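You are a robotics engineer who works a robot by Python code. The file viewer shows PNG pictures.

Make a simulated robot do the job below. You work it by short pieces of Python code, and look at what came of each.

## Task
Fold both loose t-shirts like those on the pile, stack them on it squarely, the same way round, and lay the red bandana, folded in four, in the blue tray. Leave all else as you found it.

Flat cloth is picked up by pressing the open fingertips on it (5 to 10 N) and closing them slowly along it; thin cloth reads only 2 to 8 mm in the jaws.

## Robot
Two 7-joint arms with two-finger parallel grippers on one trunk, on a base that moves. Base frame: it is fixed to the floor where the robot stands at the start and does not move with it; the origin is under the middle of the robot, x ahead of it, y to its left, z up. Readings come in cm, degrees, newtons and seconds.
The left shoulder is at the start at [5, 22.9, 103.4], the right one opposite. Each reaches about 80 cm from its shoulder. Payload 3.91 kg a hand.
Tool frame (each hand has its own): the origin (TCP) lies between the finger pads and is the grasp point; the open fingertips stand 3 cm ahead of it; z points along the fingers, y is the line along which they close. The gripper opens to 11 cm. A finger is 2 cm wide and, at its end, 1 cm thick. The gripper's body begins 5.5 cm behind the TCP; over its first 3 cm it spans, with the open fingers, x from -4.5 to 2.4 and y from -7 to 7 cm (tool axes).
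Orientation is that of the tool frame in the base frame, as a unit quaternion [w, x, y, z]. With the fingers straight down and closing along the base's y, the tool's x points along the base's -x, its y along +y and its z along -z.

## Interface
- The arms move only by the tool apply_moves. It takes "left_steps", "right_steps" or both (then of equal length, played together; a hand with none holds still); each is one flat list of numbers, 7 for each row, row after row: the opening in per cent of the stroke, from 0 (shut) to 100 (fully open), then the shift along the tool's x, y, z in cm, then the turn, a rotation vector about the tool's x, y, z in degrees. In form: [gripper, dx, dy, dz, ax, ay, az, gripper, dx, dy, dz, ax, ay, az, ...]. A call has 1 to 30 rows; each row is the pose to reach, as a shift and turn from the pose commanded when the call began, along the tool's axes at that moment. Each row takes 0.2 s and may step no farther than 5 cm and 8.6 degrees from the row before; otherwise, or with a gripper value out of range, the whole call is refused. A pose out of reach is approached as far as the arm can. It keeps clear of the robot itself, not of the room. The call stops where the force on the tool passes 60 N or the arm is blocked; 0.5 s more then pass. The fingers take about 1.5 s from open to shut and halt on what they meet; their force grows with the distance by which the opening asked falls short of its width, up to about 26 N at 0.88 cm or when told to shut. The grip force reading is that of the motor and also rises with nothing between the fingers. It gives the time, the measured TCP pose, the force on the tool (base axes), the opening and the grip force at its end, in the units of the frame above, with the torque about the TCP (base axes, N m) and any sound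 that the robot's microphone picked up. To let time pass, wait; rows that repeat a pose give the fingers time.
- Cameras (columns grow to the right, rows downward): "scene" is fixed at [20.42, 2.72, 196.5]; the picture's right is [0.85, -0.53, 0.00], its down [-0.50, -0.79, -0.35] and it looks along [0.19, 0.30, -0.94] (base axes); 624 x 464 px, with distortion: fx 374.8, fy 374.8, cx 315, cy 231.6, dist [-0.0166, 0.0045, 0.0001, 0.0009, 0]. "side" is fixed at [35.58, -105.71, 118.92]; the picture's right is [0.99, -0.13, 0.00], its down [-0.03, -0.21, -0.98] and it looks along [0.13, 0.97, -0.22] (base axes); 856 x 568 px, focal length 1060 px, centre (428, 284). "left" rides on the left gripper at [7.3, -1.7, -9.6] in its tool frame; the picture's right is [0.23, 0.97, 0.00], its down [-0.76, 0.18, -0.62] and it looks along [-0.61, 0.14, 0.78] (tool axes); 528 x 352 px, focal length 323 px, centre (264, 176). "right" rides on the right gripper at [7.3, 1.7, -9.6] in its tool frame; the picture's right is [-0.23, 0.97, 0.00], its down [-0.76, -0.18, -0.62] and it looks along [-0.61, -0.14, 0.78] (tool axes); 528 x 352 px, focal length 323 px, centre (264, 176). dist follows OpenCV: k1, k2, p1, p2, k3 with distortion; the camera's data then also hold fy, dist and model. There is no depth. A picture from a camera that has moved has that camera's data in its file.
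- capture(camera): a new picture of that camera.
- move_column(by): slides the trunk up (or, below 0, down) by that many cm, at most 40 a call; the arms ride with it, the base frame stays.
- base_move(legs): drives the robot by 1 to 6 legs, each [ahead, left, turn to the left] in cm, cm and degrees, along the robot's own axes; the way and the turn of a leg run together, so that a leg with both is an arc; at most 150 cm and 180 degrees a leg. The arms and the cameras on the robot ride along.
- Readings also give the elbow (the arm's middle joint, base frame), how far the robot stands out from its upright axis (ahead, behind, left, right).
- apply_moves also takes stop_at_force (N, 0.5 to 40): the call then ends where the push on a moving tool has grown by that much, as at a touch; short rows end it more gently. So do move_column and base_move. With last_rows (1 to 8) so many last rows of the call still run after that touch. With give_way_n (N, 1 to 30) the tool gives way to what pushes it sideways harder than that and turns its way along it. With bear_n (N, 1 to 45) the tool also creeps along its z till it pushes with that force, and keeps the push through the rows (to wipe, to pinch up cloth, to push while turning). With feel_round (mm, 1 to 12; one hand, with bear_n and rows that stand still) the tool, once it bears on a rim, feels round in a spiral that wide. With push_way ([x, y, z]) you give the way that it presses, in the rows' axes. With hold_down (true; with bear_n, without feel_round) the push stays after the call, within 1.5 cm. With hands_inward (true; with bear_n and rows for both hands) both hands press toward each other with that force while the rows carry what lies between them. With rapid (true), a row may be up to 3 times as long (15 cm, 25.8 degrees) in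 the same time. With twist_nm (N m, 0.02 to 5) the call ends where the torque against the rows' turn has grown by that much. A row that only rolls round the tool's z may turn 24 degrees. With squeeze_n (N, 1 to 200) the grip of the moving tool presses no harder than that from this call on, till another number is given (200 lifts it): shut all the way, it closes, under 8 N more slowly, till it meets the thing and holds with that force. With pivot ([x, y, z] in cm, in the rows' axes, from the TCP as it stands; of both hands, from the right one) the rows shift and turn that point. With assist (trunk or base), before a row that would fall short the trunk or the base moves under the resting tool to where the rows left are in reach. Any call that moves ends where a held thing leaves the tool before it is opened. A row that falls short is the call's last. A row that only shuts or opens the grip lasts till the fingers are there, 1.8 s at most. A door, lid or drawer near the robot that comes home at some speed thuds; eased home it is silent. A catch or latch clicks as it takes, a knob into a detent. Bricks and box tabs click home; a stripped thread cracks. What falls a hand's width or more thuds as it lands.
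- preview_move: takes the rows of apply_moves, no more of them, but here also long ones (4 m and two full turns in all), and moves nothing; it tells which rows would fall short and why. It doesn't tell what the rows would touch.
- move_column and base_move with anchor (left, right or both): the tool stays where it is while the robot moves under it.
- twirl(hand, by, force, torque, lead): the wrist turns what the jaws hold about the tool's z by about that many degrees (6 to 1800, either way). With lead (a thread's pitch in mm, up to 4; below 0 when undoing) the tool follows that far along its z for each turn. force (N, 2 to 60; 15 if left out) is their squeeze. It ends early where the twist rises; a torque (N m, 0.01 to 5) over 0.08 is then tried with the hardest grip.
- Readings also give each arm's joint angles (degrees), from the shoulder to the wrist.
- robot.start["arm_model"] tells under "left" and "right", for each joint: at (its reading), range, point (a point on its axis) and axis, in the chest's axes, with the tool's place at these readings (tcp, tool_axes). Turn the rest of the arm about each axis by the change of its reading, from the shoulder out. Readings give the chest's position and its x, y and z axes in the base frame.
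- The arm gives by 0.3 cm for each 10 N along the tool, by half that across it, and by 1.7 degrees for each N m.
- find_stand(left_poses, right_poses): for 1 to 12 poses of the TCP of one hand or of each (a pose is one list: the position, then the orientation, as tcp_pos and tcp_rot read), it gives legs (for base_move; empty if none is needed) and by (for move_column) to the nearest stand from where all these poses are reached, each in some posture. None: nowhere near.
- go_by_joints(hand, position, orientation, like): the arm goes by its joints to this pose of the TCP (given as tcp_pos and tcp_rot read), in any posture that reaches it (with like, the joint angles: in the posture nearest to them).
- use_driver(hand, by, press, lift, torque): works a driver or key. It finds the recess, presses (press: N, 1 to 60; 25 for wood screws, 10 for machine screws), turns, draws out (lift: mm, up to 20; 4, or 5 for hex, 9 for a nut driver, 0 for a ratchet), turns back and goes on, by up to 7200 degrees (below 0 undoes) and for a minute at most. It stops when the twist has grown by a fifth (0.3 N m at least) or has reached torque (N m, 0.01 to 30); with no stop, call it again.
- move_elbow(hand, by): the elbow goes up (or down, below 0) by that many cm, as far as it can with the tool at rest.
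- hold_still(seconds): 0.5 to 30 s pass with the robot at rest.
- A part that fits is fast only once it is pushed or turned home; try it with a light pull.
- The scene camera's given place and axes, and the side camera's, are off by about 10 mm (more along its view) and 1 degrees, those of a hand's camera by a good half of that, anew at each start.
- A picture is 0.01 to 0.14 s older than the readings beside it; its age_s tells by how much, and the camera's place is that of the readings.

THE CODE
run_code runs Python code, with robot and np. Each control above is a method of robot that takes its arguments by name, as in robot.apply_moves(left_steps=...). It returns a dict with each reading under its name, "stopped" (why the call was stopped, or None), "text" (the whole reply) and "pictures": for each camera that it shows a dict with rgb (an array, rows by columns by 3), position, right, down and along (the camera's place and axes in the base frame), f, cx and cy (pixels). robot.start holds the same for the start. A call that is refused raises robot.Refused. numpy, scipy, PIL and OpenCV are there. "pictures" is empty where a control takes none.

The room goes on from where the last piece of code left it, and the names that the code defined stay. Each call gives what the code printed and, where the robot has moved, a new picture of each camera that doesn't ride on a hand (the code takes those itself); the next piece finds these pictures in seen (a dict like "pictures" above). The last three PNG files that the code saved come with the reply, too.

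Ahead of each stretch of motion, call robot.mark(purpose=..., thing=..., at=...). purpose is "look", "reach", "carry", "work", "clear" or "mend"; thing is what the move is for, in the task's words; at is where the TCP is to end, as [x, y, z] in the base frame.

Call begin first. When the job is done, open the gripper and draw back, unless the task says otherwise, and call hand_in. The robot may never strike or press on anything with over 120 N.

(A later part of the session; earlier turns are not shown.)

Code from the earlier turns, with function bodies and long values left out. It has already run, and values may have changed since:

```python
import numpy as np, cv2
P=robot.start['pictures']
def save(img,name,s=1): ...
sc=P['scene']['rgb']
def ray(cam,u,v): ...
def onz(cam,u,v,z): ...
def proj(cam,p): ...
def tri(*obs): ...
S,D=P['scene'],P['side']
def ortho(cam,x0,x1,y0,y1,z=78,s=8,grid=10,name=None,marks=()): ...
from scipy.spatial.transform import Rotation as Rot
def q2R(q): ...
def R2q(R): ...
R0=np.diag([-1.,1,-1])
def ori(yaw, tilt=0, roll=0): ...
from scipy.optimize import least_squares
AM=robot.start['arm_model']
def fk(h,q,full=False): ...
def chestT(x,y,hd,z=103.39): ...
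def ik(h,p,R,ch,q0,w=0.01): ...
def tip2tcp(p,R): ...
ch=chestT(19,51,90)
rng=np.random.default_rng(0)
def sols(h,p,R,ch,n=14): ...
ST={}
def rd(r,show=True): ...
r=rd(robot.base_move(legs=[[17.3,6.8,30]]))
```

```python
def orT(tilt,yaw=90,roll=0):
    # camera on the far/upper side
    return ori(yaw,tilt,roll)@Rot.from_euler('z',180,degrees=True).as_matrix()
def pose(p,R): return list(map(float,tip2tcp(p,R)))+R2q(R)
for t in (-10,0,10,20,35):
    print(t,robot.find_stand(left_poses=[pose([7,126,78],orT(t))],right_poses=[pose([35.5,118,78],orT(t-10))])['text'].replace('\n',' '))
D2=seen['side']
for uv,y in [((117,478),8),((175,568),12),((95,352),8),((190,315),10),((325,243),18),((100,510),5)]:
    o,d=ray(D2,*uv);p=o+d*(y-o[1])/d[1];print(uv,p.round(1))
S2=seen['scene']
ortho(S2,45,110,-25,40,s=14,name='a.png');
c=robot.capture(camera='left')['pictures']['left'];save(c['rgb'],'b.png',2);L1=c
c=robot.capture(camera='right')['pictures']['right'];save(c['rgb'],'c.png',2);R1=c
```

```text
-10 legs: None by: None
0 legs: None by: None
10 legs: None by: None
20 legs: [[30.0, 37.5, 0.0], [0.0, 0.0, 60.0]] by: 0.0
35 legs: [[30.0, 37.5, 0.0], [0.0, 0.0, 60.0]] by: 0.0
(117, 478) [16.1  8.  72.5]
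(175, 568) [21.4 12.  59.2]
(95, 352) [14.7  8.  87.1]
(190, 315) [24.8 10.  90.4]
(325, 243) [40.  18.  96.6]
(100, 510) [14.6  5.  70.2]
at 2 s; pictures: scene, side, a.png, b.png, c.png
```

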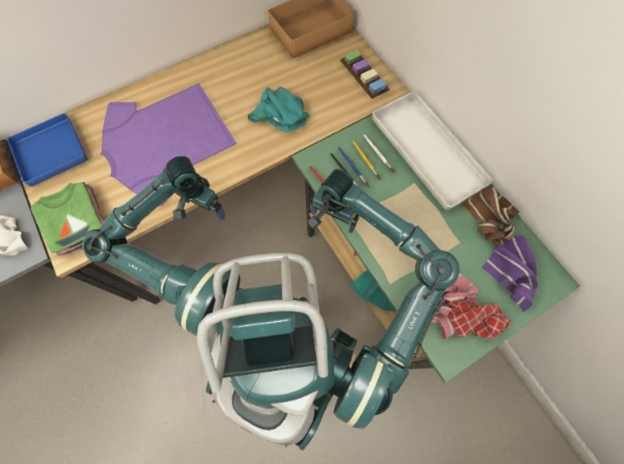

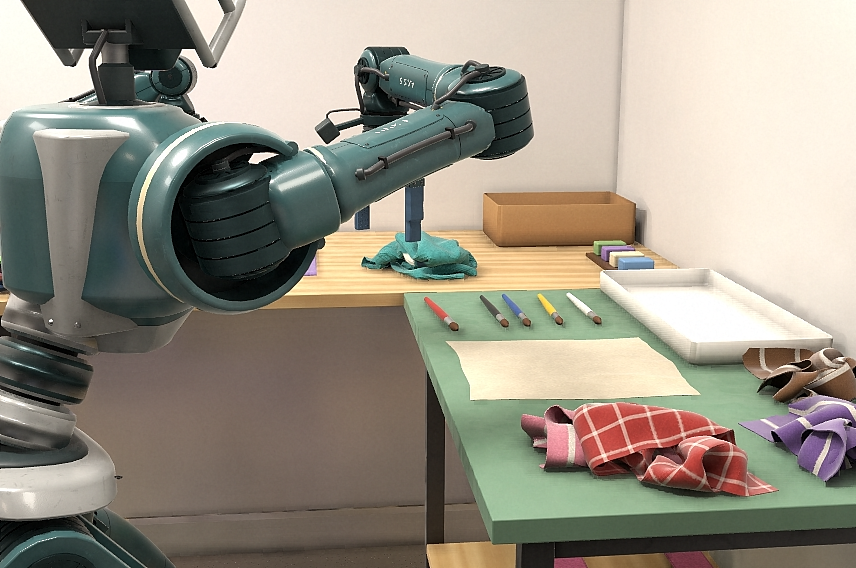

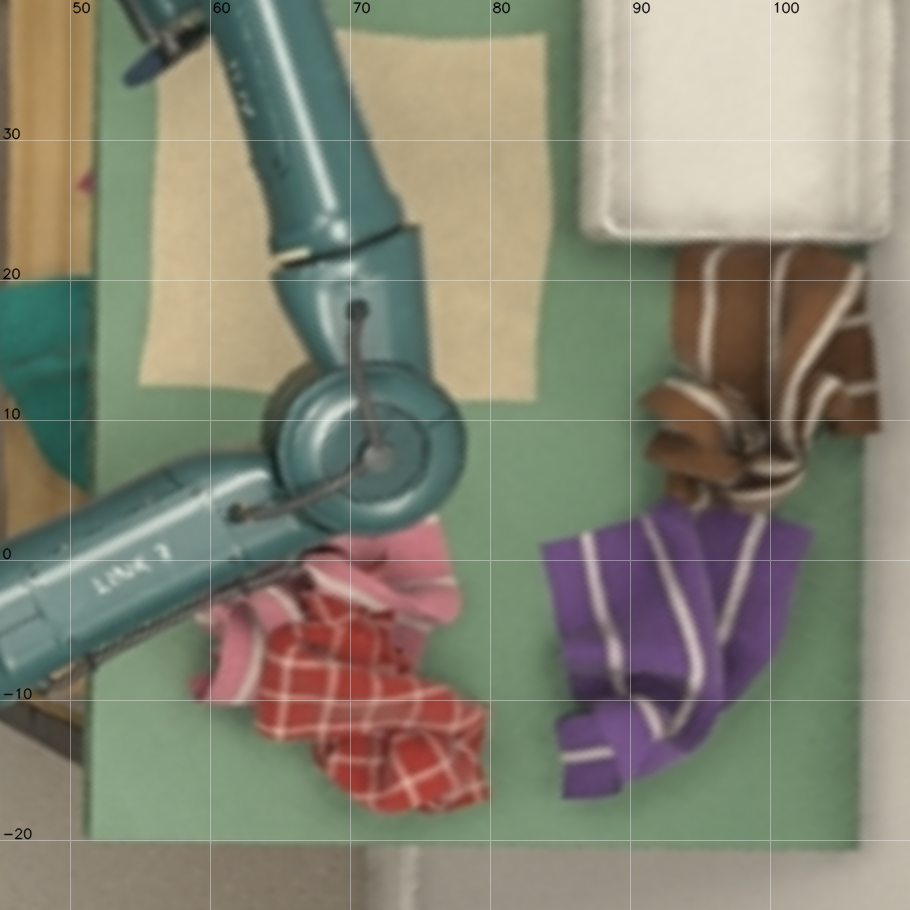

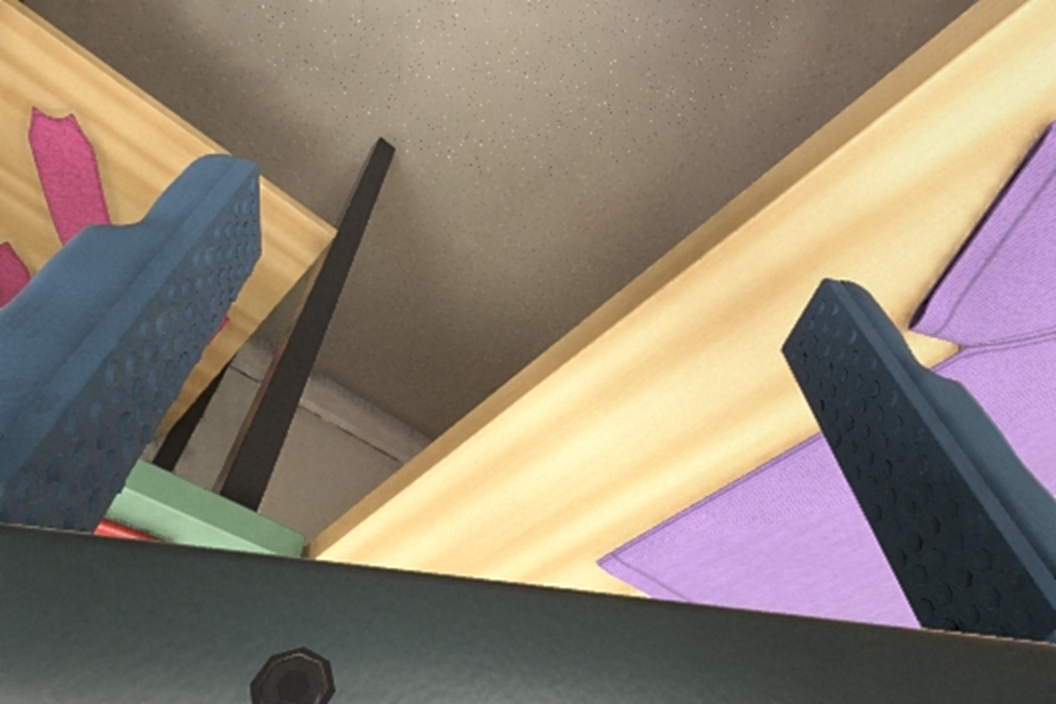

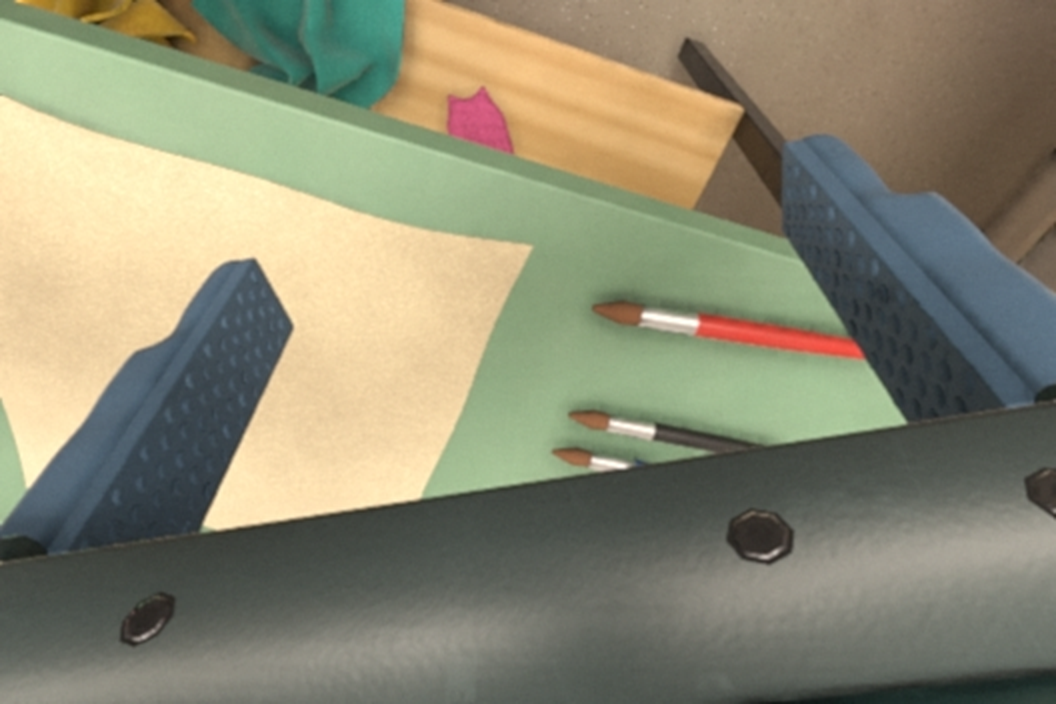

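```python
def leg_to(x,y,hd,frm=None):
    x0,y0,h0=frm if frm is not None else ST['robot x, y, heading']
    th=np.radians(hd-h0);a=np.radians(h0)
    d=np.array([[np.cos(a),np.sin(a)],[-np.sin(a),np.cos(a)]])@np.array([x-x0,y-y0])
    if abs(th)>1e-4:
        V=np.array([[np.sin(th),-(1-np.cos(th))],[1-np.cos(th),np.sin(th)]])/th
        d=np.linalg.solve(V,d)
    return [float(d[0]),float(d[1]),float(hd-h0)]
def cap(h): return robot.capture(camera=h)['pictures'][h]
legs=[leg_to(20,46,90),[10,0,0]];print(legs)
r=rd(robot.base_move(legs=legs))
L2=cap('left');R2=cap('right')
save(L2['rgb'],'a.png',2);save(R2['rgb'],'b.png',2)
```

```text
[[34.49018004717849, 13.878878778445689, 60.1], [10, 0, 0]]
t 6.0 stopped: None
  left tcp [-20.35  83.72  95.84] tip [-20.33  83.73  92.84] z [ 0.01  0.   -1.  ] F [0.1, -0.1, -0.1] gap 10.99 grip 0.2 q [-45.7, 83.0, 73.9, 126.8, 103.6, -114.8, 33.6] elb [-33.71, 60.1, 101.69]
  right tcp [15.4  97.47 97.46] tip [15.4  97.46 94.46] z [-0. -0. -1.] F [-0.1, 0.0, -0.2] gap 10.99 grip 0.1 q [106.9, 6.2, -86.5, 85.3, -73.4, 96.5, -99.2] elb [44.4, 90.72, 112.49]
  base [20.3, 56.12, 90.0] chest [20.19, 56.09, 103.39]
at 6 s; pictures: scene, side, a.png, b.png
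```

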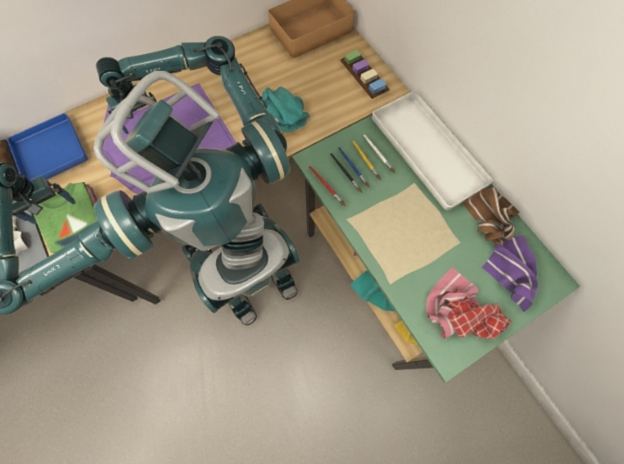

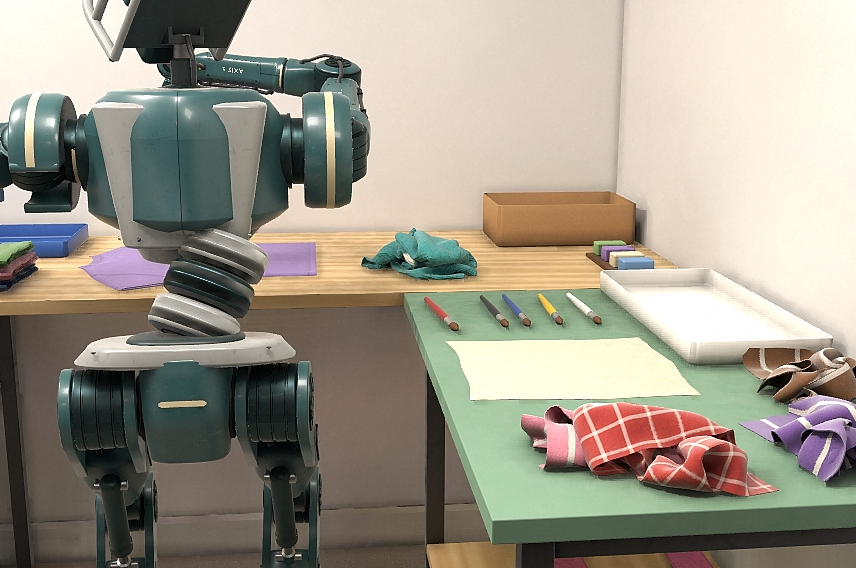

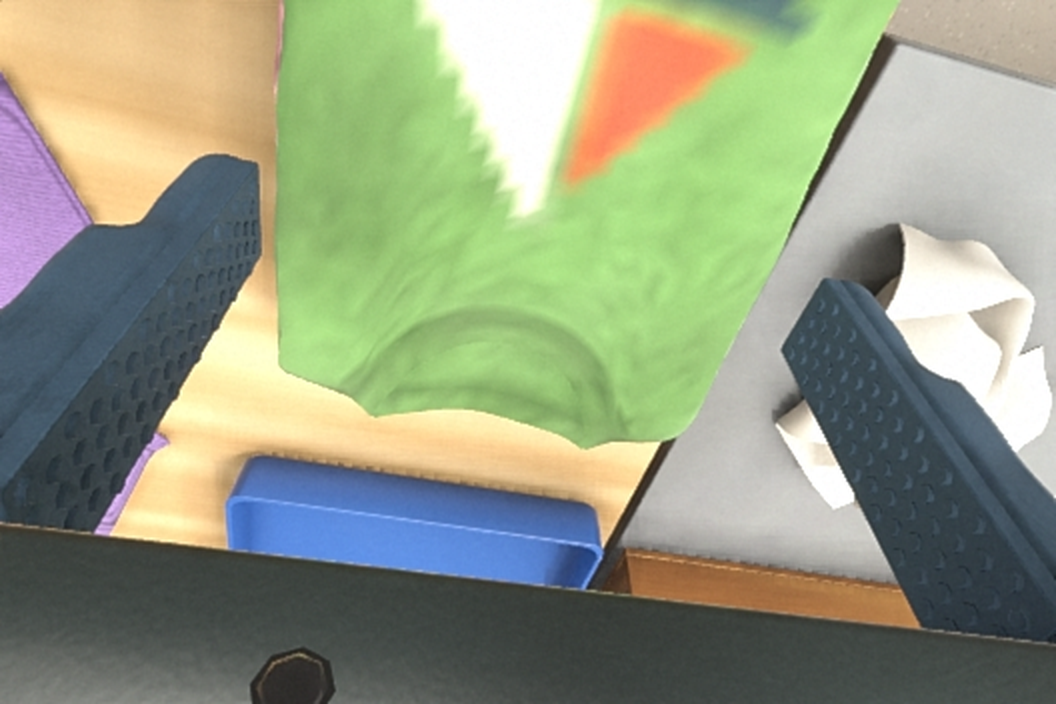

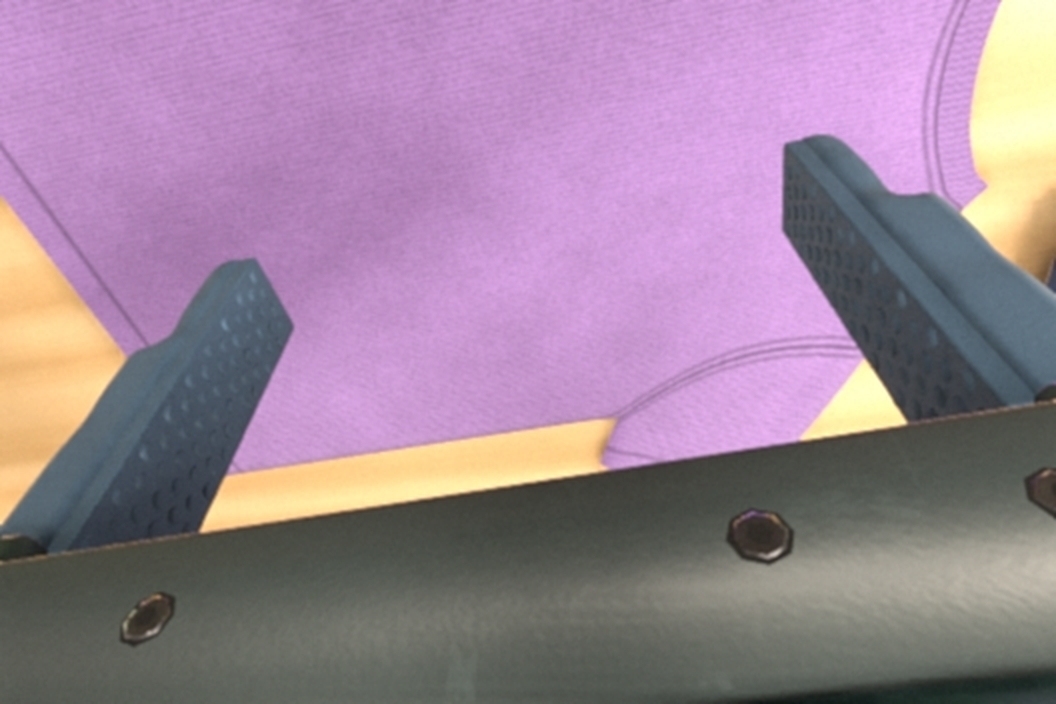

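```python
def toolcam(h,c,st=None):
    st=st or ST
    R=q2R(st[h+'_tcp_rot']);p=np.array(st[h+'_tcp_pos'])
    return dict(position=R.T@(c['position']-p),right=R.T@c['right'],down=R.T@c['down'],along=R.T@c['along'],f=c['f'],cx=c['cx'],cy=c['cy'])
TC={'left':toolcam('left',L2),'right':toolcam('right',R2)}
tips=np.array([[1,-5.495,3],[-1,-5.495,3],[1,5.495,3],[-1,5.495,3]])
for h in TC: print(h,TC[h]['position'].round(2),(proj(TC[h],tips)*2+.5).round(0).tolist())
ortho(R2,-15,45,90,135,s=18,grid=5,name='a.png')
ortho(L2,-45,5,75,120,z=84,s=18,grid=5,name='b.png')
save(seen['side']['rgb'][200:330,0:140],'c.png',7)
D3=seen['side'];S3=seen['scene']
```

```text
left [ 7.28 -1.64 -9.59] [[273.0, 167.0], [274.0, 251.0], [771.0, 273.0], [734.0, 341.0]]
right [ 7.15  1.59 -9.53] [[283.0, 268.0], [321.0, 337.0], [787.0, 163.0], [785.0, 248.0]]
at 6 s; pictures: a.png, b.png, c.png
```

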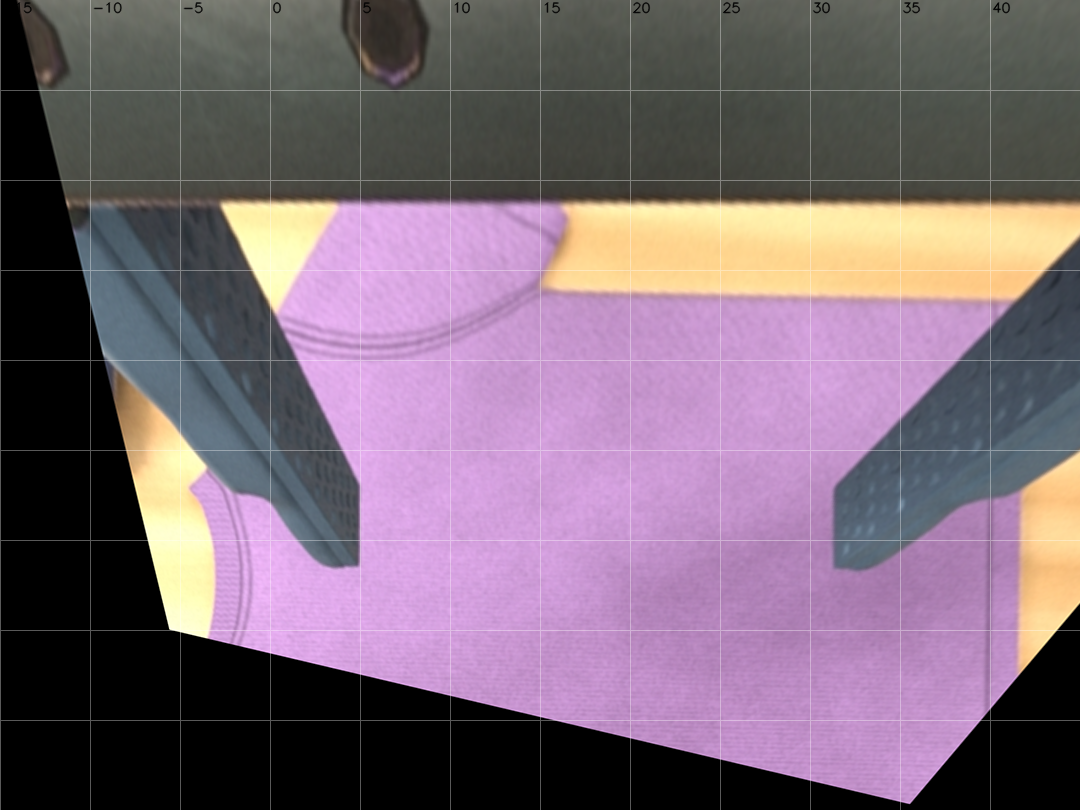

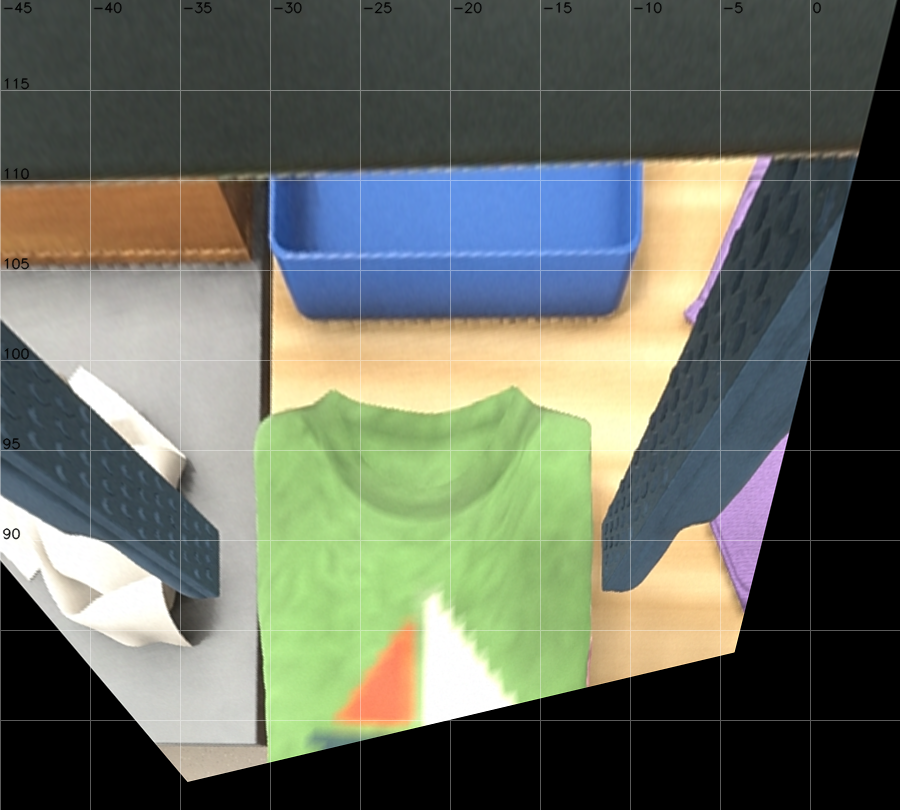

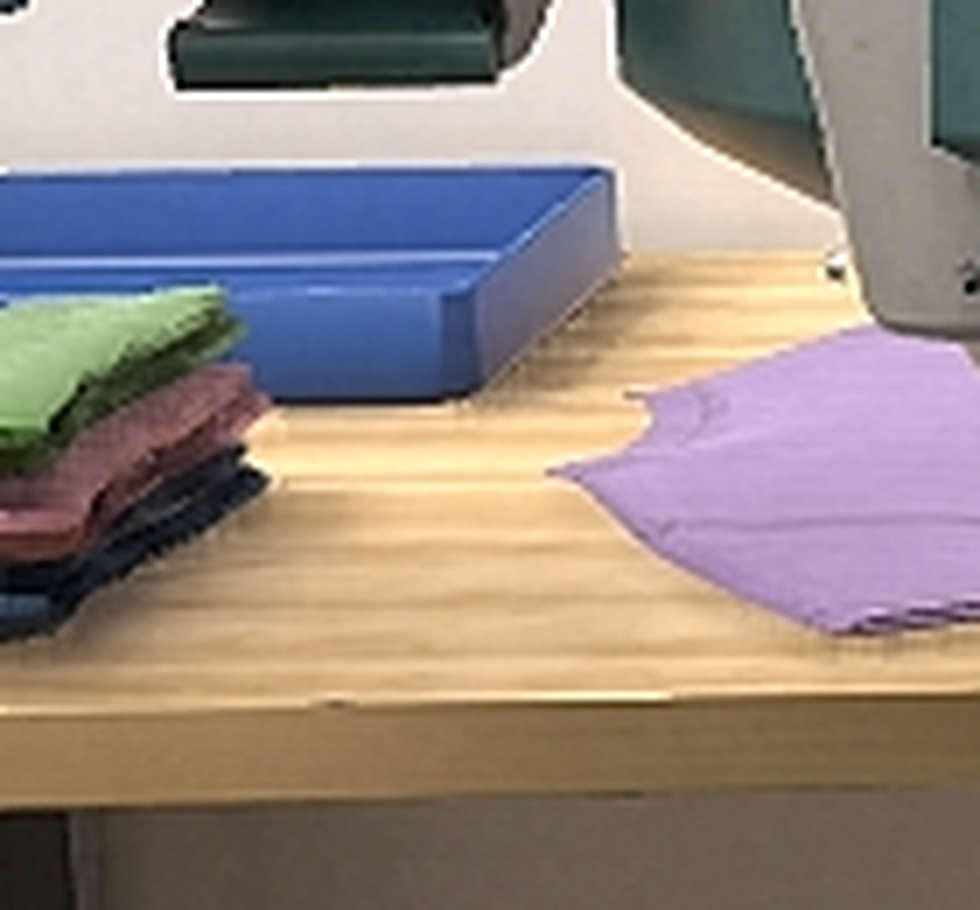

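```python
L0,R0c=P['left'],P['right']
def z_(U,V,s,u0=0,v0=0): return (u0+(U+.5)/s-.5, v0+(V+.5)/s-.5)
sa=lambda U,V:('scene',S,z_(U,V,4,0,40)); sb=lambda U,V:('scene',S,z_(U,V,4,330,150))
dc=lambda U,V:('side',D,z_(U,V,3,80,180)); d3=lambda U,V:('side',D,z_(U,V,7,0,200)); dd=lambda U,V:('side',D,(U,V))
l_=lambda c,U,V:('left',c,z_(U,V,2)); r_=lambda c,U,V:('right',c,z_(U,V,2))
# name:(height above table or None, observations)
FE={
'gcorner':(0,[sa(1168,466),dc(972,339),l_(L0,854,556),l_(L1,303,556)]),
'gnear':(0,[sb(464,928),dd(493,521)]),
'b1':(.1,[sb(66,277),dd(446,341),l_(L0,405,522),r_(R1,532,246)]),
'b2':(.1,[sb(338,132),dd(638,337)]),'b3':(.1,[sb(521,371),dd(700,395)]),
'b4':(.1,[sb(241,537),dd(470,400),r_(R0c,728,304)]),
'redtip':(.6,[sb(60,224),l_(L0,461,557),r_(R1,592,309)]),
'blacktip':(.6,[sb(126,169),r_(R1,568,416)]),'bluetip':(.6,[sb(157,150),r_(R1,552,454)]),
'redend':(.5,[sa(1240,505),dc(1036,352),l_(L0,745,573)]),
'shelf':(None,[sa(1238,693),l_(L0,654,253),l_(L1,336,233),r_(R1,742,106)]),
'hemN':(.2,[sa(946,413),dc(710,286),l_(L1,597,563)]),
'hemF':(.2,[sa(796,172),dc(706,186)]),
'pitN':(.2,[sa(692,542),l_(L1,960,346)]),
'pitF':(.2,[sa(546,286),r_(R2,613,417)]),
'colF':(.3,[sa(403,456),r_(R2,986,187),d3(625,396)]),
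'colN':(.3,[sa(442,544),d3(548,471)]),
'slvN':(.3,[sa(645,664),d3(830,633)]),
'slvN2':(.4,[sa(714,568),l_(L1,909,329)]),
'pcR':(None,[sa(283,573),l_(L2,375,416)]),'pcL':(None,[sa(163,627),l_(L2,586,448)]),'sail':(None,[sa(272,697),l_(L2,524,218)]),
}
KN=[([41.41,-1.7,94.48],dc(809,358)),([27.7,34.05,92.88],dc(450,209)),([51.57,30.42,94.49],dd(412,241)),([45.57,40.8,94.49],dd(362,229))]
FT={'left':[(259,163),(261,255),(826,279),(781,349)],'right':[(254,260),(294,326),(784,144),(783,229)]}
def corr(c,d):
    Rc=np.stack([c['right'],c['down'],c['along']],1)
    U,_,Vt=np.linalg.svd(Rc);Rc=U@Vt
    o=dict(c);o['position']=np.array(c['position'])+Rc@d[:3]
    Rn=Rc@Rot.from_rotvec(np.radians(d[3:6])).as_matrix()
    o['right'],o['down'],o['along']=Rn[:,0],Rn[:,1],Rn[:,2]
    return o
CN=['scene','side','left','right']
TCn={}
for h,sg in(('left',-1),('right',1)):
    TCn[h]=dict(TC[h]);TCn[h]['position']=np.array([7.3,1.7*sg,-9.6])
def bundle(FE,KN,zt=None):
    names=list(FE)
    x0=np.r_[np.zeros(24),78,0,0,np.concatenate([tri(*[(c,*uv) for _,c,uv in FE[n][1]])[0] for n in names])]
    def res(x):
        d={n:x[6*i:6*i+6] for i,n in enumerate(CN)};out=[]
        for n in CN:
            k=1 if n in('scene','side') else .6
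            out+=list(d[n]/np.array([1,1,2,1,1,1])/k)
        out+=[x[25]/.15,x[26]/.15]
        if zt is not None: out.append((x[24]-zt)/.1)
        for j,n in enumerate(names):
            p=x[27+3*j:30+3*j];hh,ob=FE[n]
            if hh is not None: out.append((p[2]-x[24]-hh)/.15)
            for cn,c,uv in ob: out+=list((proj(corr(c,d[cn]),p)[0]-uv)/(.6 if cn=='scene' else 1.2))
        for p,(cn,c,uv) in KN: out+=list((proj(corr(c,d[cn]),p)[0]-uv)/3)
        for h in FT:
            t=np.array([[1,-1,1],[-1,-1,1],[1,1,1],[-1,1,1]])*np.array([1+x[25],5.495,3+x[26]])
            out+=list(((proj(corr(TCn[h],d[h]),t)-np.array([z_(*a,2) for a in FT[h]]))/1.5).ravel())
        return np.array(out)
    s=least_squares(res,x0,loss='soft_l1')
    x=s.x;d={n:x[6*i:6*i+6] for i,n in enumerate(CN)}
    print('rms',np.sqrt((s.fun**2).mean()).round(2),'table',x[24].round(2),'finger',x[25:27].round(2))
    for n in CN: print(n,d[n].round(2))
    pts={}
    for j,n in enumerate(names):
        p=x[27+3*j:30+3*j];pts[n]=p
        print(n,p.round(2),[(cn[0:2],(proj(corr(c,d[cn]),p)[0]-uv).round(1).tolist()) for cn,c,uv in FE[n][1]])
    for p,(cn,c,uv) in KN: print((proj(corr(c,d[cn]),p)[0]-uv).round(1),end=' ')
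    print(s.fun[-16:].round(1))
    return d,pts,x[24]
CAL,PTS,ZT=bundle(FE,KN)
```

```text
rms 0.56 table 77.86 finger [-0.07 -0.07]
scene [ 0.49 -0.54  0.54  0.17  0.45  0.2 ]
side [ 0.06 -0.69 -1.18 -0.34 -0.09 -0.1 ]
left [-0.55 -0.35  1.71 -0.33  0.51  0.71]
right [ 0.24  0.28  0.9  -0.1   0.14  0.23]
gcorner [54.74 70.16 77.76] [('sc', [0.0, -0.2]), ('si', [-0.6, 0.4]), ('le', [0.7, -0.9]), ('le', [-4.4, 2.5])]
gnear [ 53.02 -19.92  77.86] [('sc', [-0.0, 0.0]), ('si', [0.0, 0.0])]
b1 [57.49 38.83 77.94] [('sc', [-0.1, -0.2]), ('si', [-0.3, -0.1]), ('le', [0.4, -0.1]), ('ri', [-0.8, 0.1])]
b2 [85.74 37.33 77.96] [('sc', [-0.2, 0.1]), ('si', [0.3, -0.1])]
b3 [84.84 11.23 77.93] [('sc', [-0.1, 0.1]), ('si', [0.2, -0.3])]
b4 [56.54 12.63 77.98] [('sc', [-0.4, -0.2]), ('si', [0.1, 0.2]), ('ri', [-0.4, 0.2])]
redtip [59.82 42.92 78.49] [('sc', [0.4, -0.2]), ('le', [0.1, -0.2]), ('ri', [0.2, -0.4])]
blacktip [67.61 44.22 78.47] [('sc', [0.2, -0.0]), ('ri', [0.2, -0.3])]
bluetip [71.01 44.29 78.48] [('sc', [0.3, -0.1]), ('ri', [0.2, -0.5])]
redend [57.69 62.88 78.43] [('sc', [-0.6, -0.0]), ('si', [0.5, 1.6]), ('le', [-0.2, 0.2])]
shelf [57.99 64.01 33.22] [('sc', [-0.0, 0.4]), ('le', [0.7, 0.2]), ('le', [-0.2, -0.7]), ('ri', [0.2, 1.1])]
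hemN [40.28 85.84 78.03] [('sc', [0.2, -0.1]), ('si', [-0.3, -0.5]), ('le', [0.1, -0.2])]
hemF [ 41.   118.88  78.06] [('sc', [0.1, -0.1]), ('si', [-0.2, 0.2])]
pitN [14.28 85.61 78.02] [('sc', [-0.1, 1.3]), ('le', [-0.0, 1.0])]
pitF [ 14.86 119.28  78.06] [('sc', [1.0, -0.4]), ('ri', [1.0, -0.2])]
colF [ -4.23 108.49  78.16] [('sc', [-0.3, 0.2]), ('ri', [-0.2, -0.0]), ('si', [0.3, -0.2])]
colN [-4.49 97.88 78.15] [('sc', [-0.0, 0.0]), ('si', [0.1, -0.0])]
slvN [ 6.02 77.19 78.14] [('sc', [-0.1, 0.1]), ('si', [0.2, -0.2])]
slvN2 [15.42 82.28 78.25] [('sc', [1.0, -0.0]), ('le', [0.6, -0.0])]
pcR [-16.35  99.68  82.13] [('sc', [-0.5, -0.5]), ('le', [-0.1, -0.8])]
pcL [-27.05 100.73  81.19] [('sc', [0.1, -0.0]), ('le', [0.1, 0.1])]
sail [-20.82  87.86  82.91] [('sc', [-0.1, 0.7]), ('le', [-0.3, 0.2])]
[-0.2 -0.7] [0.4 1. ] [-0.5 -1.7] [-1.4 -1.9] [ 0.   0.2  0.3 -0.3 -0.6 -0.1  0.   0.   0.1 -0.4 -0.2  0.4  0.2 -0.
  0.   0.3]
at 6 s; pictures: none, as the robot has not moved
```

```python
def C(n,c): return corr(c,CAL[n])
def cap(h): return C(h,robot.capture(camera=h)['pictures'][h])
Sc,Dc=C('scene',S),C('side',D)
for n,(U,V) in dict(slvF=(437,249),slvF2=(546,248),shF=(413,366),shN=(525,596),tblFL=(228,941)).items():
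    print(n,onz(Sc,*z_(U,V,4,0,40),78.1).round(2))
ortho(Sc,-40,50,65,140,z=78.1,s=14,grid=5,name='a.png')
a=ortho(Sc,-40,-5,70,110,z=82.6,s=18,grid=5);b=ortho(C('left',L2),-40,-5,70,110,z=82.6,s=18,grid=5)
save(np.hstack([a,b]),'b.png')
from scipy.spatial.transform import Slerp
from scipy.interpolate import PchipInterpolator,CubicSpline
def cur(h):
    R=q2R(ST[h+'_tcp_rot']);return np.array(ST[h+'_tcp_pos'])+3*R[:,2],R
GR={'left':100.,'right':100.}
def path(h,wps,n,ease=True,start=None):
    # wps: (tip position, R, grip %[, time fraction]); smooth path of the fingertips
    p0,Ra=start or cur(h)
    Ps=[p0]+[np.array(w[0],float) for w in wps];Rs=[Ra]+[w[1] for w in wps];Gs=[GR[h]]+[w[2] for w in wps]
    if all(len(w)>3 for w in wps): t=np.array([0]+[w[3] for w in wps],float)
    else:
        d=[max(np.linalg.norm(Ps[i+1]-Ps[i]),np.degrees(Rot.from_matrix(Rs[i].T@Rs[i+1]).magnitude())*.55,.05) for i in range(len(wps))]
        t=np.r_[0,np.cumsum(d)]
    t/=t[-1]
    s=np.arange(1,n+1)/n
    if ease:
        a=.2;v=1/(1-a)
        s=np.where(s<a,v*s*s/(2*a),np.where(s>1-a,1-v*(1-s)**2/(2*a),v*(s-a/2)))
    s=np.clip(s,0,1)
    pp=PchipInterpolator(t,np.array(Ps))(s);rr=Slerp(t,Rot.from_matrix(np.array(Rs)))(s).as_matrix();gg=np.interp(s,t,Gs)
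    return list(zip(pp,rr,gg))
def rows(h,pl,start=None):
    p0,Ra=start or cur(h);t0=p0-3*Ra[:,2];out=[]
    for p,R,g in pl:
        out+=[float(np.clip(g,0,100))]+list(map(float,Ra.T@(p-3*R[:,2]-t0)))+list(map(float,np.degrees(Rot.from_matrix(Ra.T@R).as_rotvec())))
    return out
def maxstep(h,pl):
    p0,Ra=cur(h);m=0
    for p,R,g in pl:
        m=max(m,np.linalg.norm((p-3*R[:,2])-(p0-3*Ra[:,2]))/5,np.degrees(Rot.from_matrix(Ra.T@R).magnitude())/8.6);p0,Ra=p,R
    return m
def plan(left=None,right=None,n=None,speed=.85,ease=True):
    W={h:w for h,w in(('left',left),('right',right)) if w}
    if n is None:
        for n in range(2,200):
            if max(maxstep(h,path(h,w,n,ease)) for h,w in W.items())<=speed: break
    return {h:path(h,w,n,ease) for h,w in W.items()}
def preview(pls):
    n=len(next(iter(pls.values())));idx=np.unique(np.linspace(0,n-1,min(n,30)).round().astype(int))
    r=robot.preview_move(**{h+'_steps':rows(h,[pl[i] for i in idx]) for h,pl in pls.items()});print(n,'rows;',r['text']);return r
def play(pls,show=True,**kw):
    n=len(next(iter(pls.values())));k=int(np.ceil(n/30));m=int(np.ceil(n/k))
    for i in range(0,n,m):
        r=robot.apply_moves(**{h+'_steps':rows(h,pl[i:i+m]) for h,pl in pls.items()},**kw)
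        for h,pl in pls.items(): GR[h]=float(pl[i:i+m][-1][2])
        rd(r,show and (i+m>=n or r['stopped'] is not None))
        if r['stopped']: print(r['text'][:400]);break
    return r
def go(left=None,right=None,n=None,speed=.85,ease=True,show=True,**kw): return play(plan(left,right,n,speed,ease),show,**kw)
def chest():
    return np.array(ST['chest position']),np.array(ST['chest axes']).T
for h,p,R in [('left',[9,126,84],orT(22)),('right',[37,118,84],orT(0))]:
    print(h);[print(s) for s in sols(h,tip2tcp(p,R),R,chest(),10)]
```

```text
slvF [  7.19 129.18  78.1 ]
slvF2 [ 16.23 123.52  78.1 ]
shF [  0.25 117.46  78.1 ]
shN [-0.21 89.02 78.1 ]
tblFL [-32.85  72.76  78.1 ]
left
([72.0, 0.0, -33.0, 45.0, 25.0, -90.0, -157.0], [-2.0, 91.0, 96.0])
([110.0, 0.0, -147.0, 45.0, -44.0, 52.0, 29.0], [-2.0, 91.0, 112.0])
([71.0, -23.0, 27.0, 45.0, 145.0, 88.0, -1.0], [9.0, 89.0, 96.0])
([71.0, -2.0, -28.0, 45.0, -160.0, 91.0, 20.0], [-1.0, 91.0, 95.0])
right
([98.0, 17.0, -102.0, 48.0, -78.0, 87.0, 30.0], [50.0, 91.0, 107.0])
([75.0, -23.0, 43.0, 48.0, -50.0, -109.0, 167.0], [32.0, 90.0, 97.0])
([72.0, -18.0, 28.0, 48.0, -36.0, -113.0, 172.0], [34.0, 90.0, 96.0])
([110.0, -23.0, 137.0, 48.0, 49.0, 76.0, -12.0], [32.0, 89.0, 112.0])
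([74.0, 8.0, -36.0, 48.0, -139.0, 112.0, 22.0], [46.0, 91.0, 96.0])
([92.0, 18.0, -88.0, 48.0, -91.0, 93.0, 31.0], [51.0, 91.0, 104.0])
at 6 s; pictures: a.png, b.png
```

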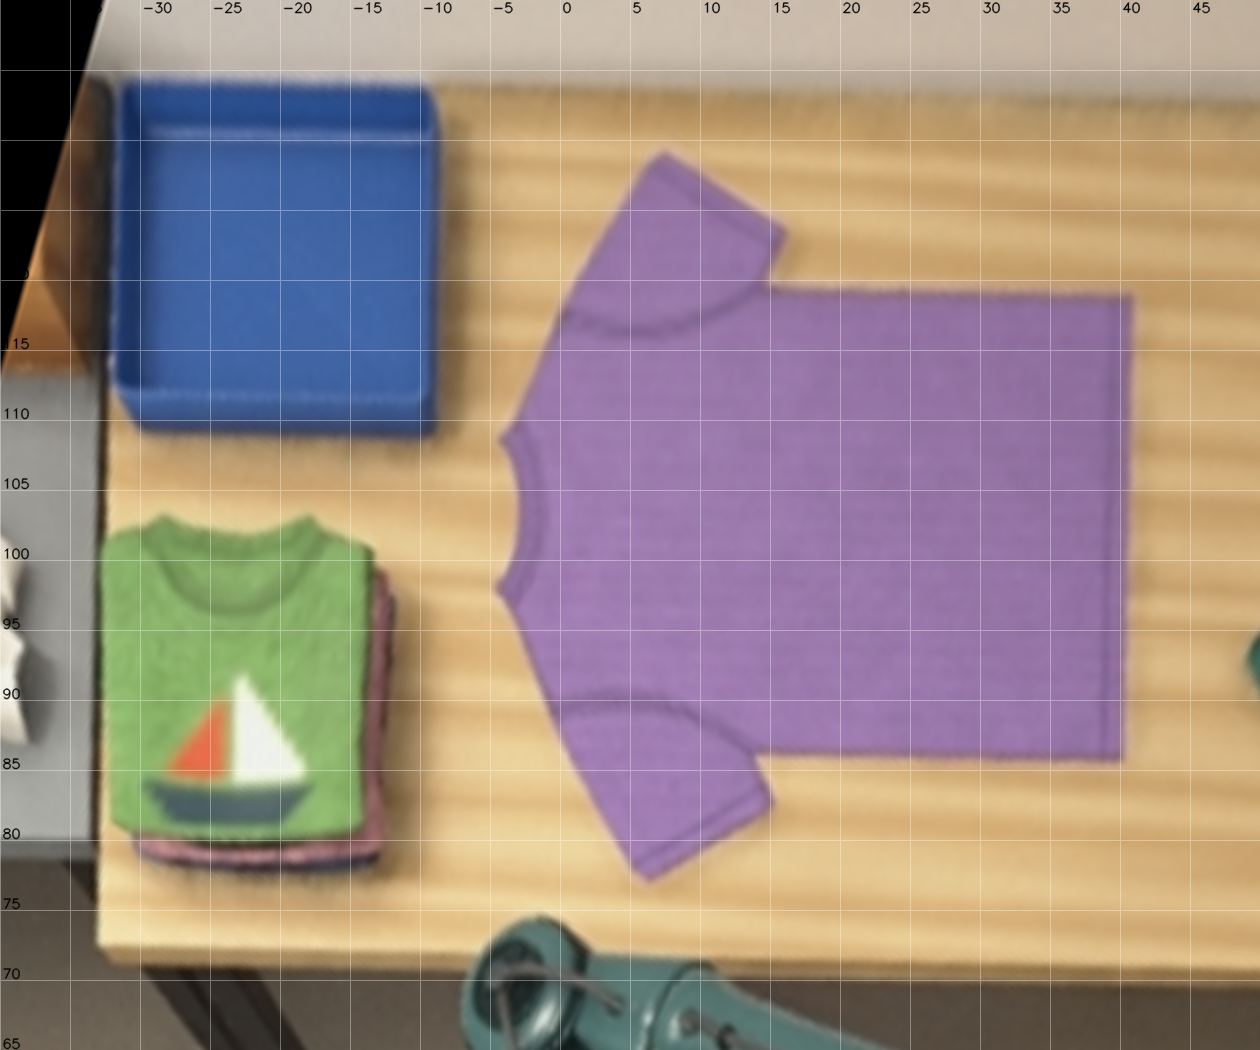

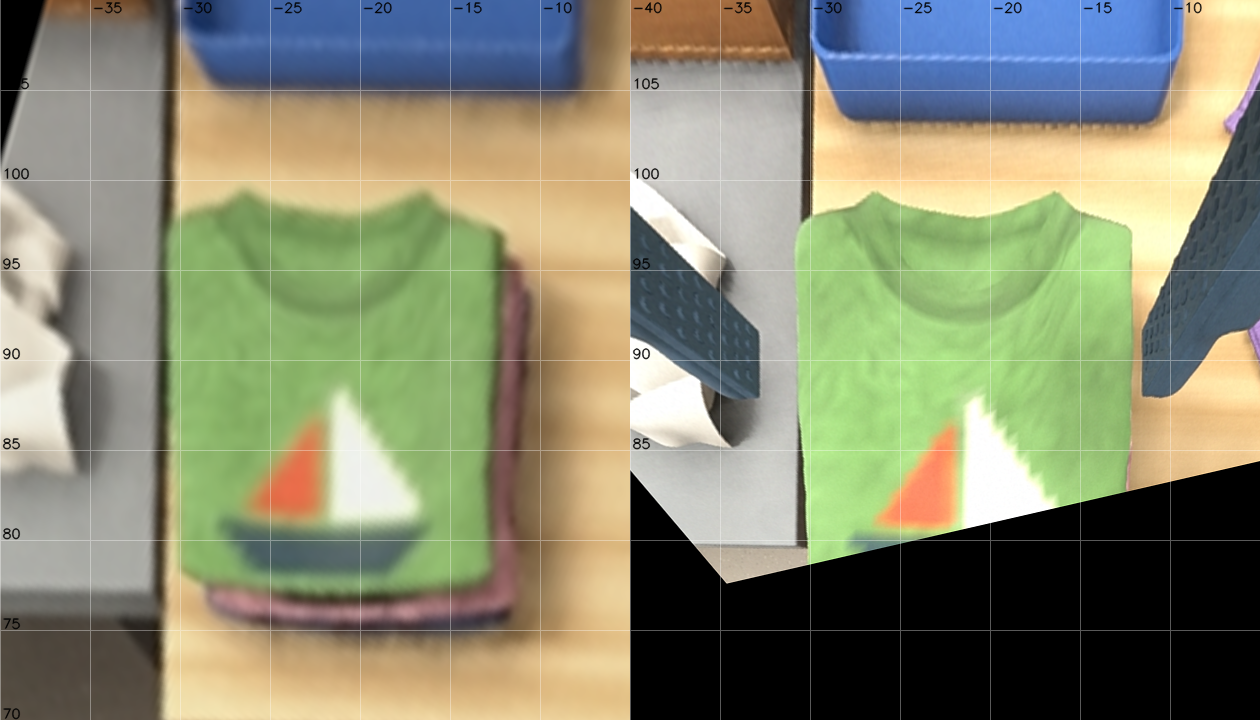

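```python
robot.mark(purpose='reach',thing='purple t-shirt, far hem corner',at=[37.4,117.5,89])
pl=plan(right=[([27,108,92],ori(0),70),([37.4,117.5,86],orT(0),38)],speed=.95)
r=preview(pl)
pL=tip2tcp([8.5,124.5,87],orT(20,70))
print(ik('left',pL,orT(20,70),chest(),[92,10,-88,48,-91,80,30]))
```

```text
28 rows; every row is in reach
(array([ 93.62660235,  15.31539598, -88.2411627 ,  48.95429221,
       -93.95918722,  74.91006386,  14.12828722]), 5.044521650270224e-05)
at 6 s; pictures: scene, side
```

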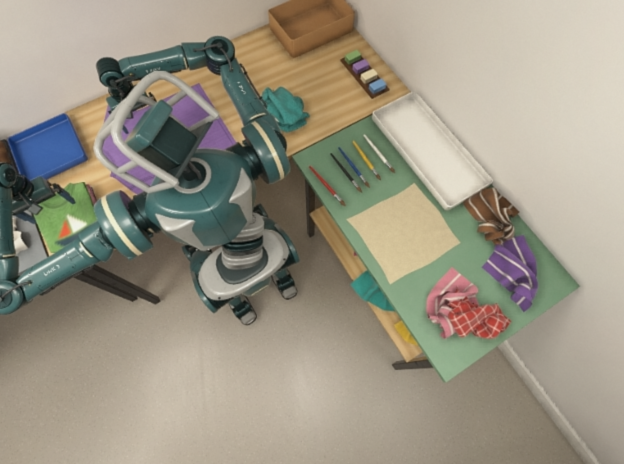

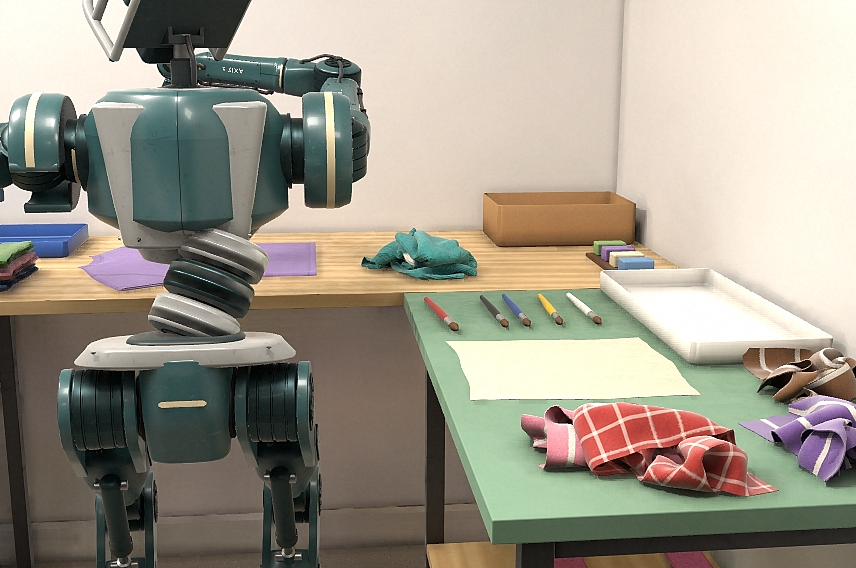

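```python
def jpath(h,q1,n=11):
    q0=np.array(ST[h+'_joint angles']);c,Rc=chest()
    for s in np.linspace(0,1,n):
        p,R,pts=fk(h,q0+(np.array(q1)-q0)*s,True)
        print(round(s,1),'tip',(Rc@(p+3*R[:,2])+c).round(0),'wrist',(Rc@pts[5]+c).round(0),'elbow',(Rc@pts[3]+c).round(0),'cam',(Rc@(p+R@[7.3,0,-9.6])+c).round(0))
jpath('left',[93.6,15.3,-88.2,49,-94,74.9,14.1])
print()
jpath('left',[93.6,15.3,-88.2,49,86,-74.9,-165.9])
```

```text
0.0 tip [-20.  84.  93.] wrist [-20.  84. 115.] elbow [-34.  60. 102.] cam [-20.  76. 105.]
0.1 tip [-26.  93.  92.] wrist [-26.  85. 112.] elbow [-33.  59.  98.] cam [-25.  82. 100.]
0.2 tip [-34. 101.  91.] wrist [-30.  86. 107.] elbow [-32.  60.  94.] cam [-29.  88.  95.]
0.3 tip [-39. 108.  91.] wrist [-32.  90. 102.] elbow [-31.  62.  90.] cam [-33.  94.  91.]
0.4 tip [-38. 115.  91.] wrist [-30.  94.  96.] elbow [-29.  66.  87.] cam [-34. 101.  87.]
0.5 tip [-30. 122.  94.] wrist [-26. 100.  93.] elbow [-26.  71.  85.] cam [-30. 109.  87.]
0.6 tip [-16. 127.  97.] wrist [-19. 106.  92.] elbow [-23.  77.  86.] cam [-22. 117.  89.]
0.7 tip [  1. 128.  98.] wrist [-12. 111.  94.] elbow [-20.  82.  89.] cam [-11. 123.  93.]
0.8 tip [ 15. 125.  94.] wrist [ -4. 114.  97.] elbow [-16.  87.  93.] cam [  0. 125.  97.]
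0.9 tip [ 17. 123.  87.] wrist [  2. 116. 101.] elbow [-13.  90.  99.] cam [  8. 126.  98.]
1.0 tip [  9. 124.  87.] wrist [  6. 117. 108.] elbow [ -9.  91. 105.] cam [  9. 127. 101.]

0.0 tip [-20.  84.  93.] wrist [-20.  84. 115.] elbow [-34.  60. 102.] cam [-20.  76. 105.]
0.1 tip [-22.  86.  90.] wrist [-26.  85. 112.] elbow [-33.  59.  98.] cam [-26.  78. 102.]
0.2 tip [-22.  89.  87.] wrist [-30.  86. 107.] elbow [-32.  60.  94.] cam [-29.  81.  97.]
0.3 tip [-20.  92.  83.] wrist [-32.  90. 102.] elbow [-31.  62.  90.] cam [-31.  85.  91.]
0.4 tip [-16.  97.  80.] wrist [-30.  94.  96.] elbow [-29.  66.  87.] cam [-29.  92.  85.]
0.5 tip [-10. 102.  78.] wrist [-26. 100.  93.] elbow [-26.  71.  85.] cam [-24. 100.  81.]
0.6 tip [ -4. 107.  77.] wrist [-19. 106.  92.] elbow [-23.  77.  86.] cam [-18. 108.  81.]
0.7 tip [  3. 111.  77.] wrist [-12. 111.  94.] elbow [-20.  82.  89.] cam [-10. 115.  83.]
0.8 tip [  7. 115.  78.] wrist [ -4. 114.  97.] elbow [-16.  87.  93.] cam [ -2. 121.  87.]
0.9 tip [  9. 119.  81.] wrist [  2. 116. 101.] elbow [-13.  90.  99.] cam [  5. 125.  94.]
1.0 tip [  9. 124.  87.] wrist [  6. 117. 108.] elbow [ -9.  91. 105.] cam [  9. 127. 101.]
at 6 s; pictures: none, as the robot has not moved
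```

```python
pv=tip2tcp([-10,104,94],orT(15,80))
qv,e=ik('left',pv,orT(15,80),chest(),[105,50,-100,90,-80,90,60]);print(qv.round(0),e)
jpath('left',qv)
```

```text
[112.  64. -95. 106. -85.  89.  32.] 9.370526287498428e-05
0.0 tip [-20.  84.  93.] wrist [-20.  84. 115.] elbow [-34.  60. 102.] cam [-20.  76. 105.]
0.1 tip [-22.  94.  94.] wrist [-22.  84. 114.] elbow [-34.  60. 100.] cam [-21.  82. 102.]
0.2 tip [-25. 103.  99.] wrist [-22.  86. 112.] elbow [-33.  61.  99.] cam [-23.  88. 101.]
0.3 tip [-25. 109. 106.] wrist [-22.  87. 111.] elbow [-33.  63.  97.] cam [-24.  95. 102.]
0.4 tip [-21. 111. 114.] wrist [-21.  89. 111.] elbow [-33.  65.  97.] cam [-24. 100. 105.]
0.5 tip [-14. 111. 119.] wrist [-20.  92. 110.] elbow [-32.  68.  97.] cam [-21. 103. 109.]
0.6 tip [ -4. 108. 120.] wrist [-18.  94. 110.] elbow [-32.  70.  98.] cam [-16. 105. 112.]
0.7 tip [  4. 105. 114.] wrist [-15.  95. 111.] elbow [-31.  73.  99.] cam [-10. 106. 113.]
0.8 tip [  7. 103. 105.] wrist [-13.  97. 112.] elbow [-31.  75. 102.] cam [ -6. 106. 112.]
0.9 tip [  2. 103.  97.] wrist [-12.  98. 114.] elbow [-30.  76. 105.] cam [ -6. 107. 109.]
1.0 tip [-10. 104.  94.] wrist [-11.  98. 115.] elbow [-30.  76. 109.] cam [ -9. 108. 108.]
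at 6 s; pictures: none, as the robot has not moved
```

```python
robot.mark(purpose='reach',thing='purple t-shirt, far hem corner',at=[37.4,117.5,88])
r=go(right=[([27,108,92],ori(0),70),([37.4,117.5,85],orT(0),38)],speed=.95)
robot.mark(purpose='reach',thing='purple t-shirt, far sleeve',at=[8.5,124,87])
r=rd(robot.go_by_joints(hand='left',position=list(pv),orientation=R2q(orT(15,80)),like=list(qv)))
if not r['stopped']:
    r=go(left=[([2,118,90],orT(19,73),55),([8.8,125.5,84],orT(21,70),38)])
L3=cap('left');R3=cap('right')
save(np.hstack([L3['rgb'],R3['rgb']]),'a.png',1.4)
a=ortho(L3,-5,20,112,135,z=78.1,s=26,grid=5,marks=[(7.19,129.18),(16.23,123.52),(14.86,119.28)]);b=ortho(R3,25,50,105,128,z=78.1,s=26,grid=5,marks=[(41,118.88)])
save(np.hstack([a,b]),'b.png')
```

```text
t 12.0 stopped: None
  left tcp [-20.35  83.74  95.86] tip [-20.33  83.76  92.86] z [ 0.01  0.01 -1.  ] F [0.1, -0.1, 0.0] gap 10.99 grip 0.1 q [-45.7, 83.0, 73.9, 126.7, 103.7, -114.8, 33.6] elb [-33.71, 60.1, 101.69]
  right tcp [ 37.38 117.56  88.07] tip [ 37.39 117.56  85.07] z [ 0.  0. -1.] F [-0.3, 0.1, -0.1] gap 4.32 grip 0.1 q [100.8, 18.1, -106.9, 50.7, -73.8, 86.4, 30.4] elb [50.92, 90.81, 108.41]
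  base [20.31, 56.17, 90.0] chest [20.2, 56.11, 103.36]
t 17.9 stopped: None
  left tcp [-10.12 103.29  96.94] tip [ -9.98 104.04  94.04] z [ 0.05  0.25 -0.97] F [0.3, 0.2, 0.1] gap 10.99 grip 0.0 q [107.4, 63.4, -89.8, 105.4, -86.1, 90.6, 32.3] elb [-29.51, 75.99, 108.09]
  right tcp [ 37.35 117.56  88.02] tip [ 37.37 117.57  85.02] z [ 0.01  0.   -1.  ] F [0.1, 0.2, -0.3] gap 4.32 grip 0.0 q [100.9, 18.0, -107.3, 50.7, -73.4, 86.1, 30.4] elb [50.91, 90.81, 108.52]
  base [20.31, 56.17, 90.0] chest [20.19, 56.11, 103.39]
t 20.6 stopped: None
  left tcp [  8.38 124.52  86.83] tip [  8.75 125.54  84.03] z [ 0.12  0.34 -0.93] F [0.0, 0.2, 0.1] gap 4.07 grip 0.0 q [92.1, 14.0, -92.4, 46.4, -91.9, 69.3, 13.2] elb [-8.29, 91.61, 104.4]
  right tcp [ 37.35 117.57  88.03] tip [ 37.37 117.58  85.03] z [ 0.01  0.   -1.  ] F [-0.1, -0.3, -0.4] gap 4.32 grip 0.0 q [101.0, 18.0, -107.3, 50.7, -73.4, 86.2, 30.3] elb [50.91, 90.81, 108.52]
  base [20.3, 56.17, 90.0] chest [20.2, 56.11, 103.34]
at 21 s; pictures: scene, side, a.png, b.png
```

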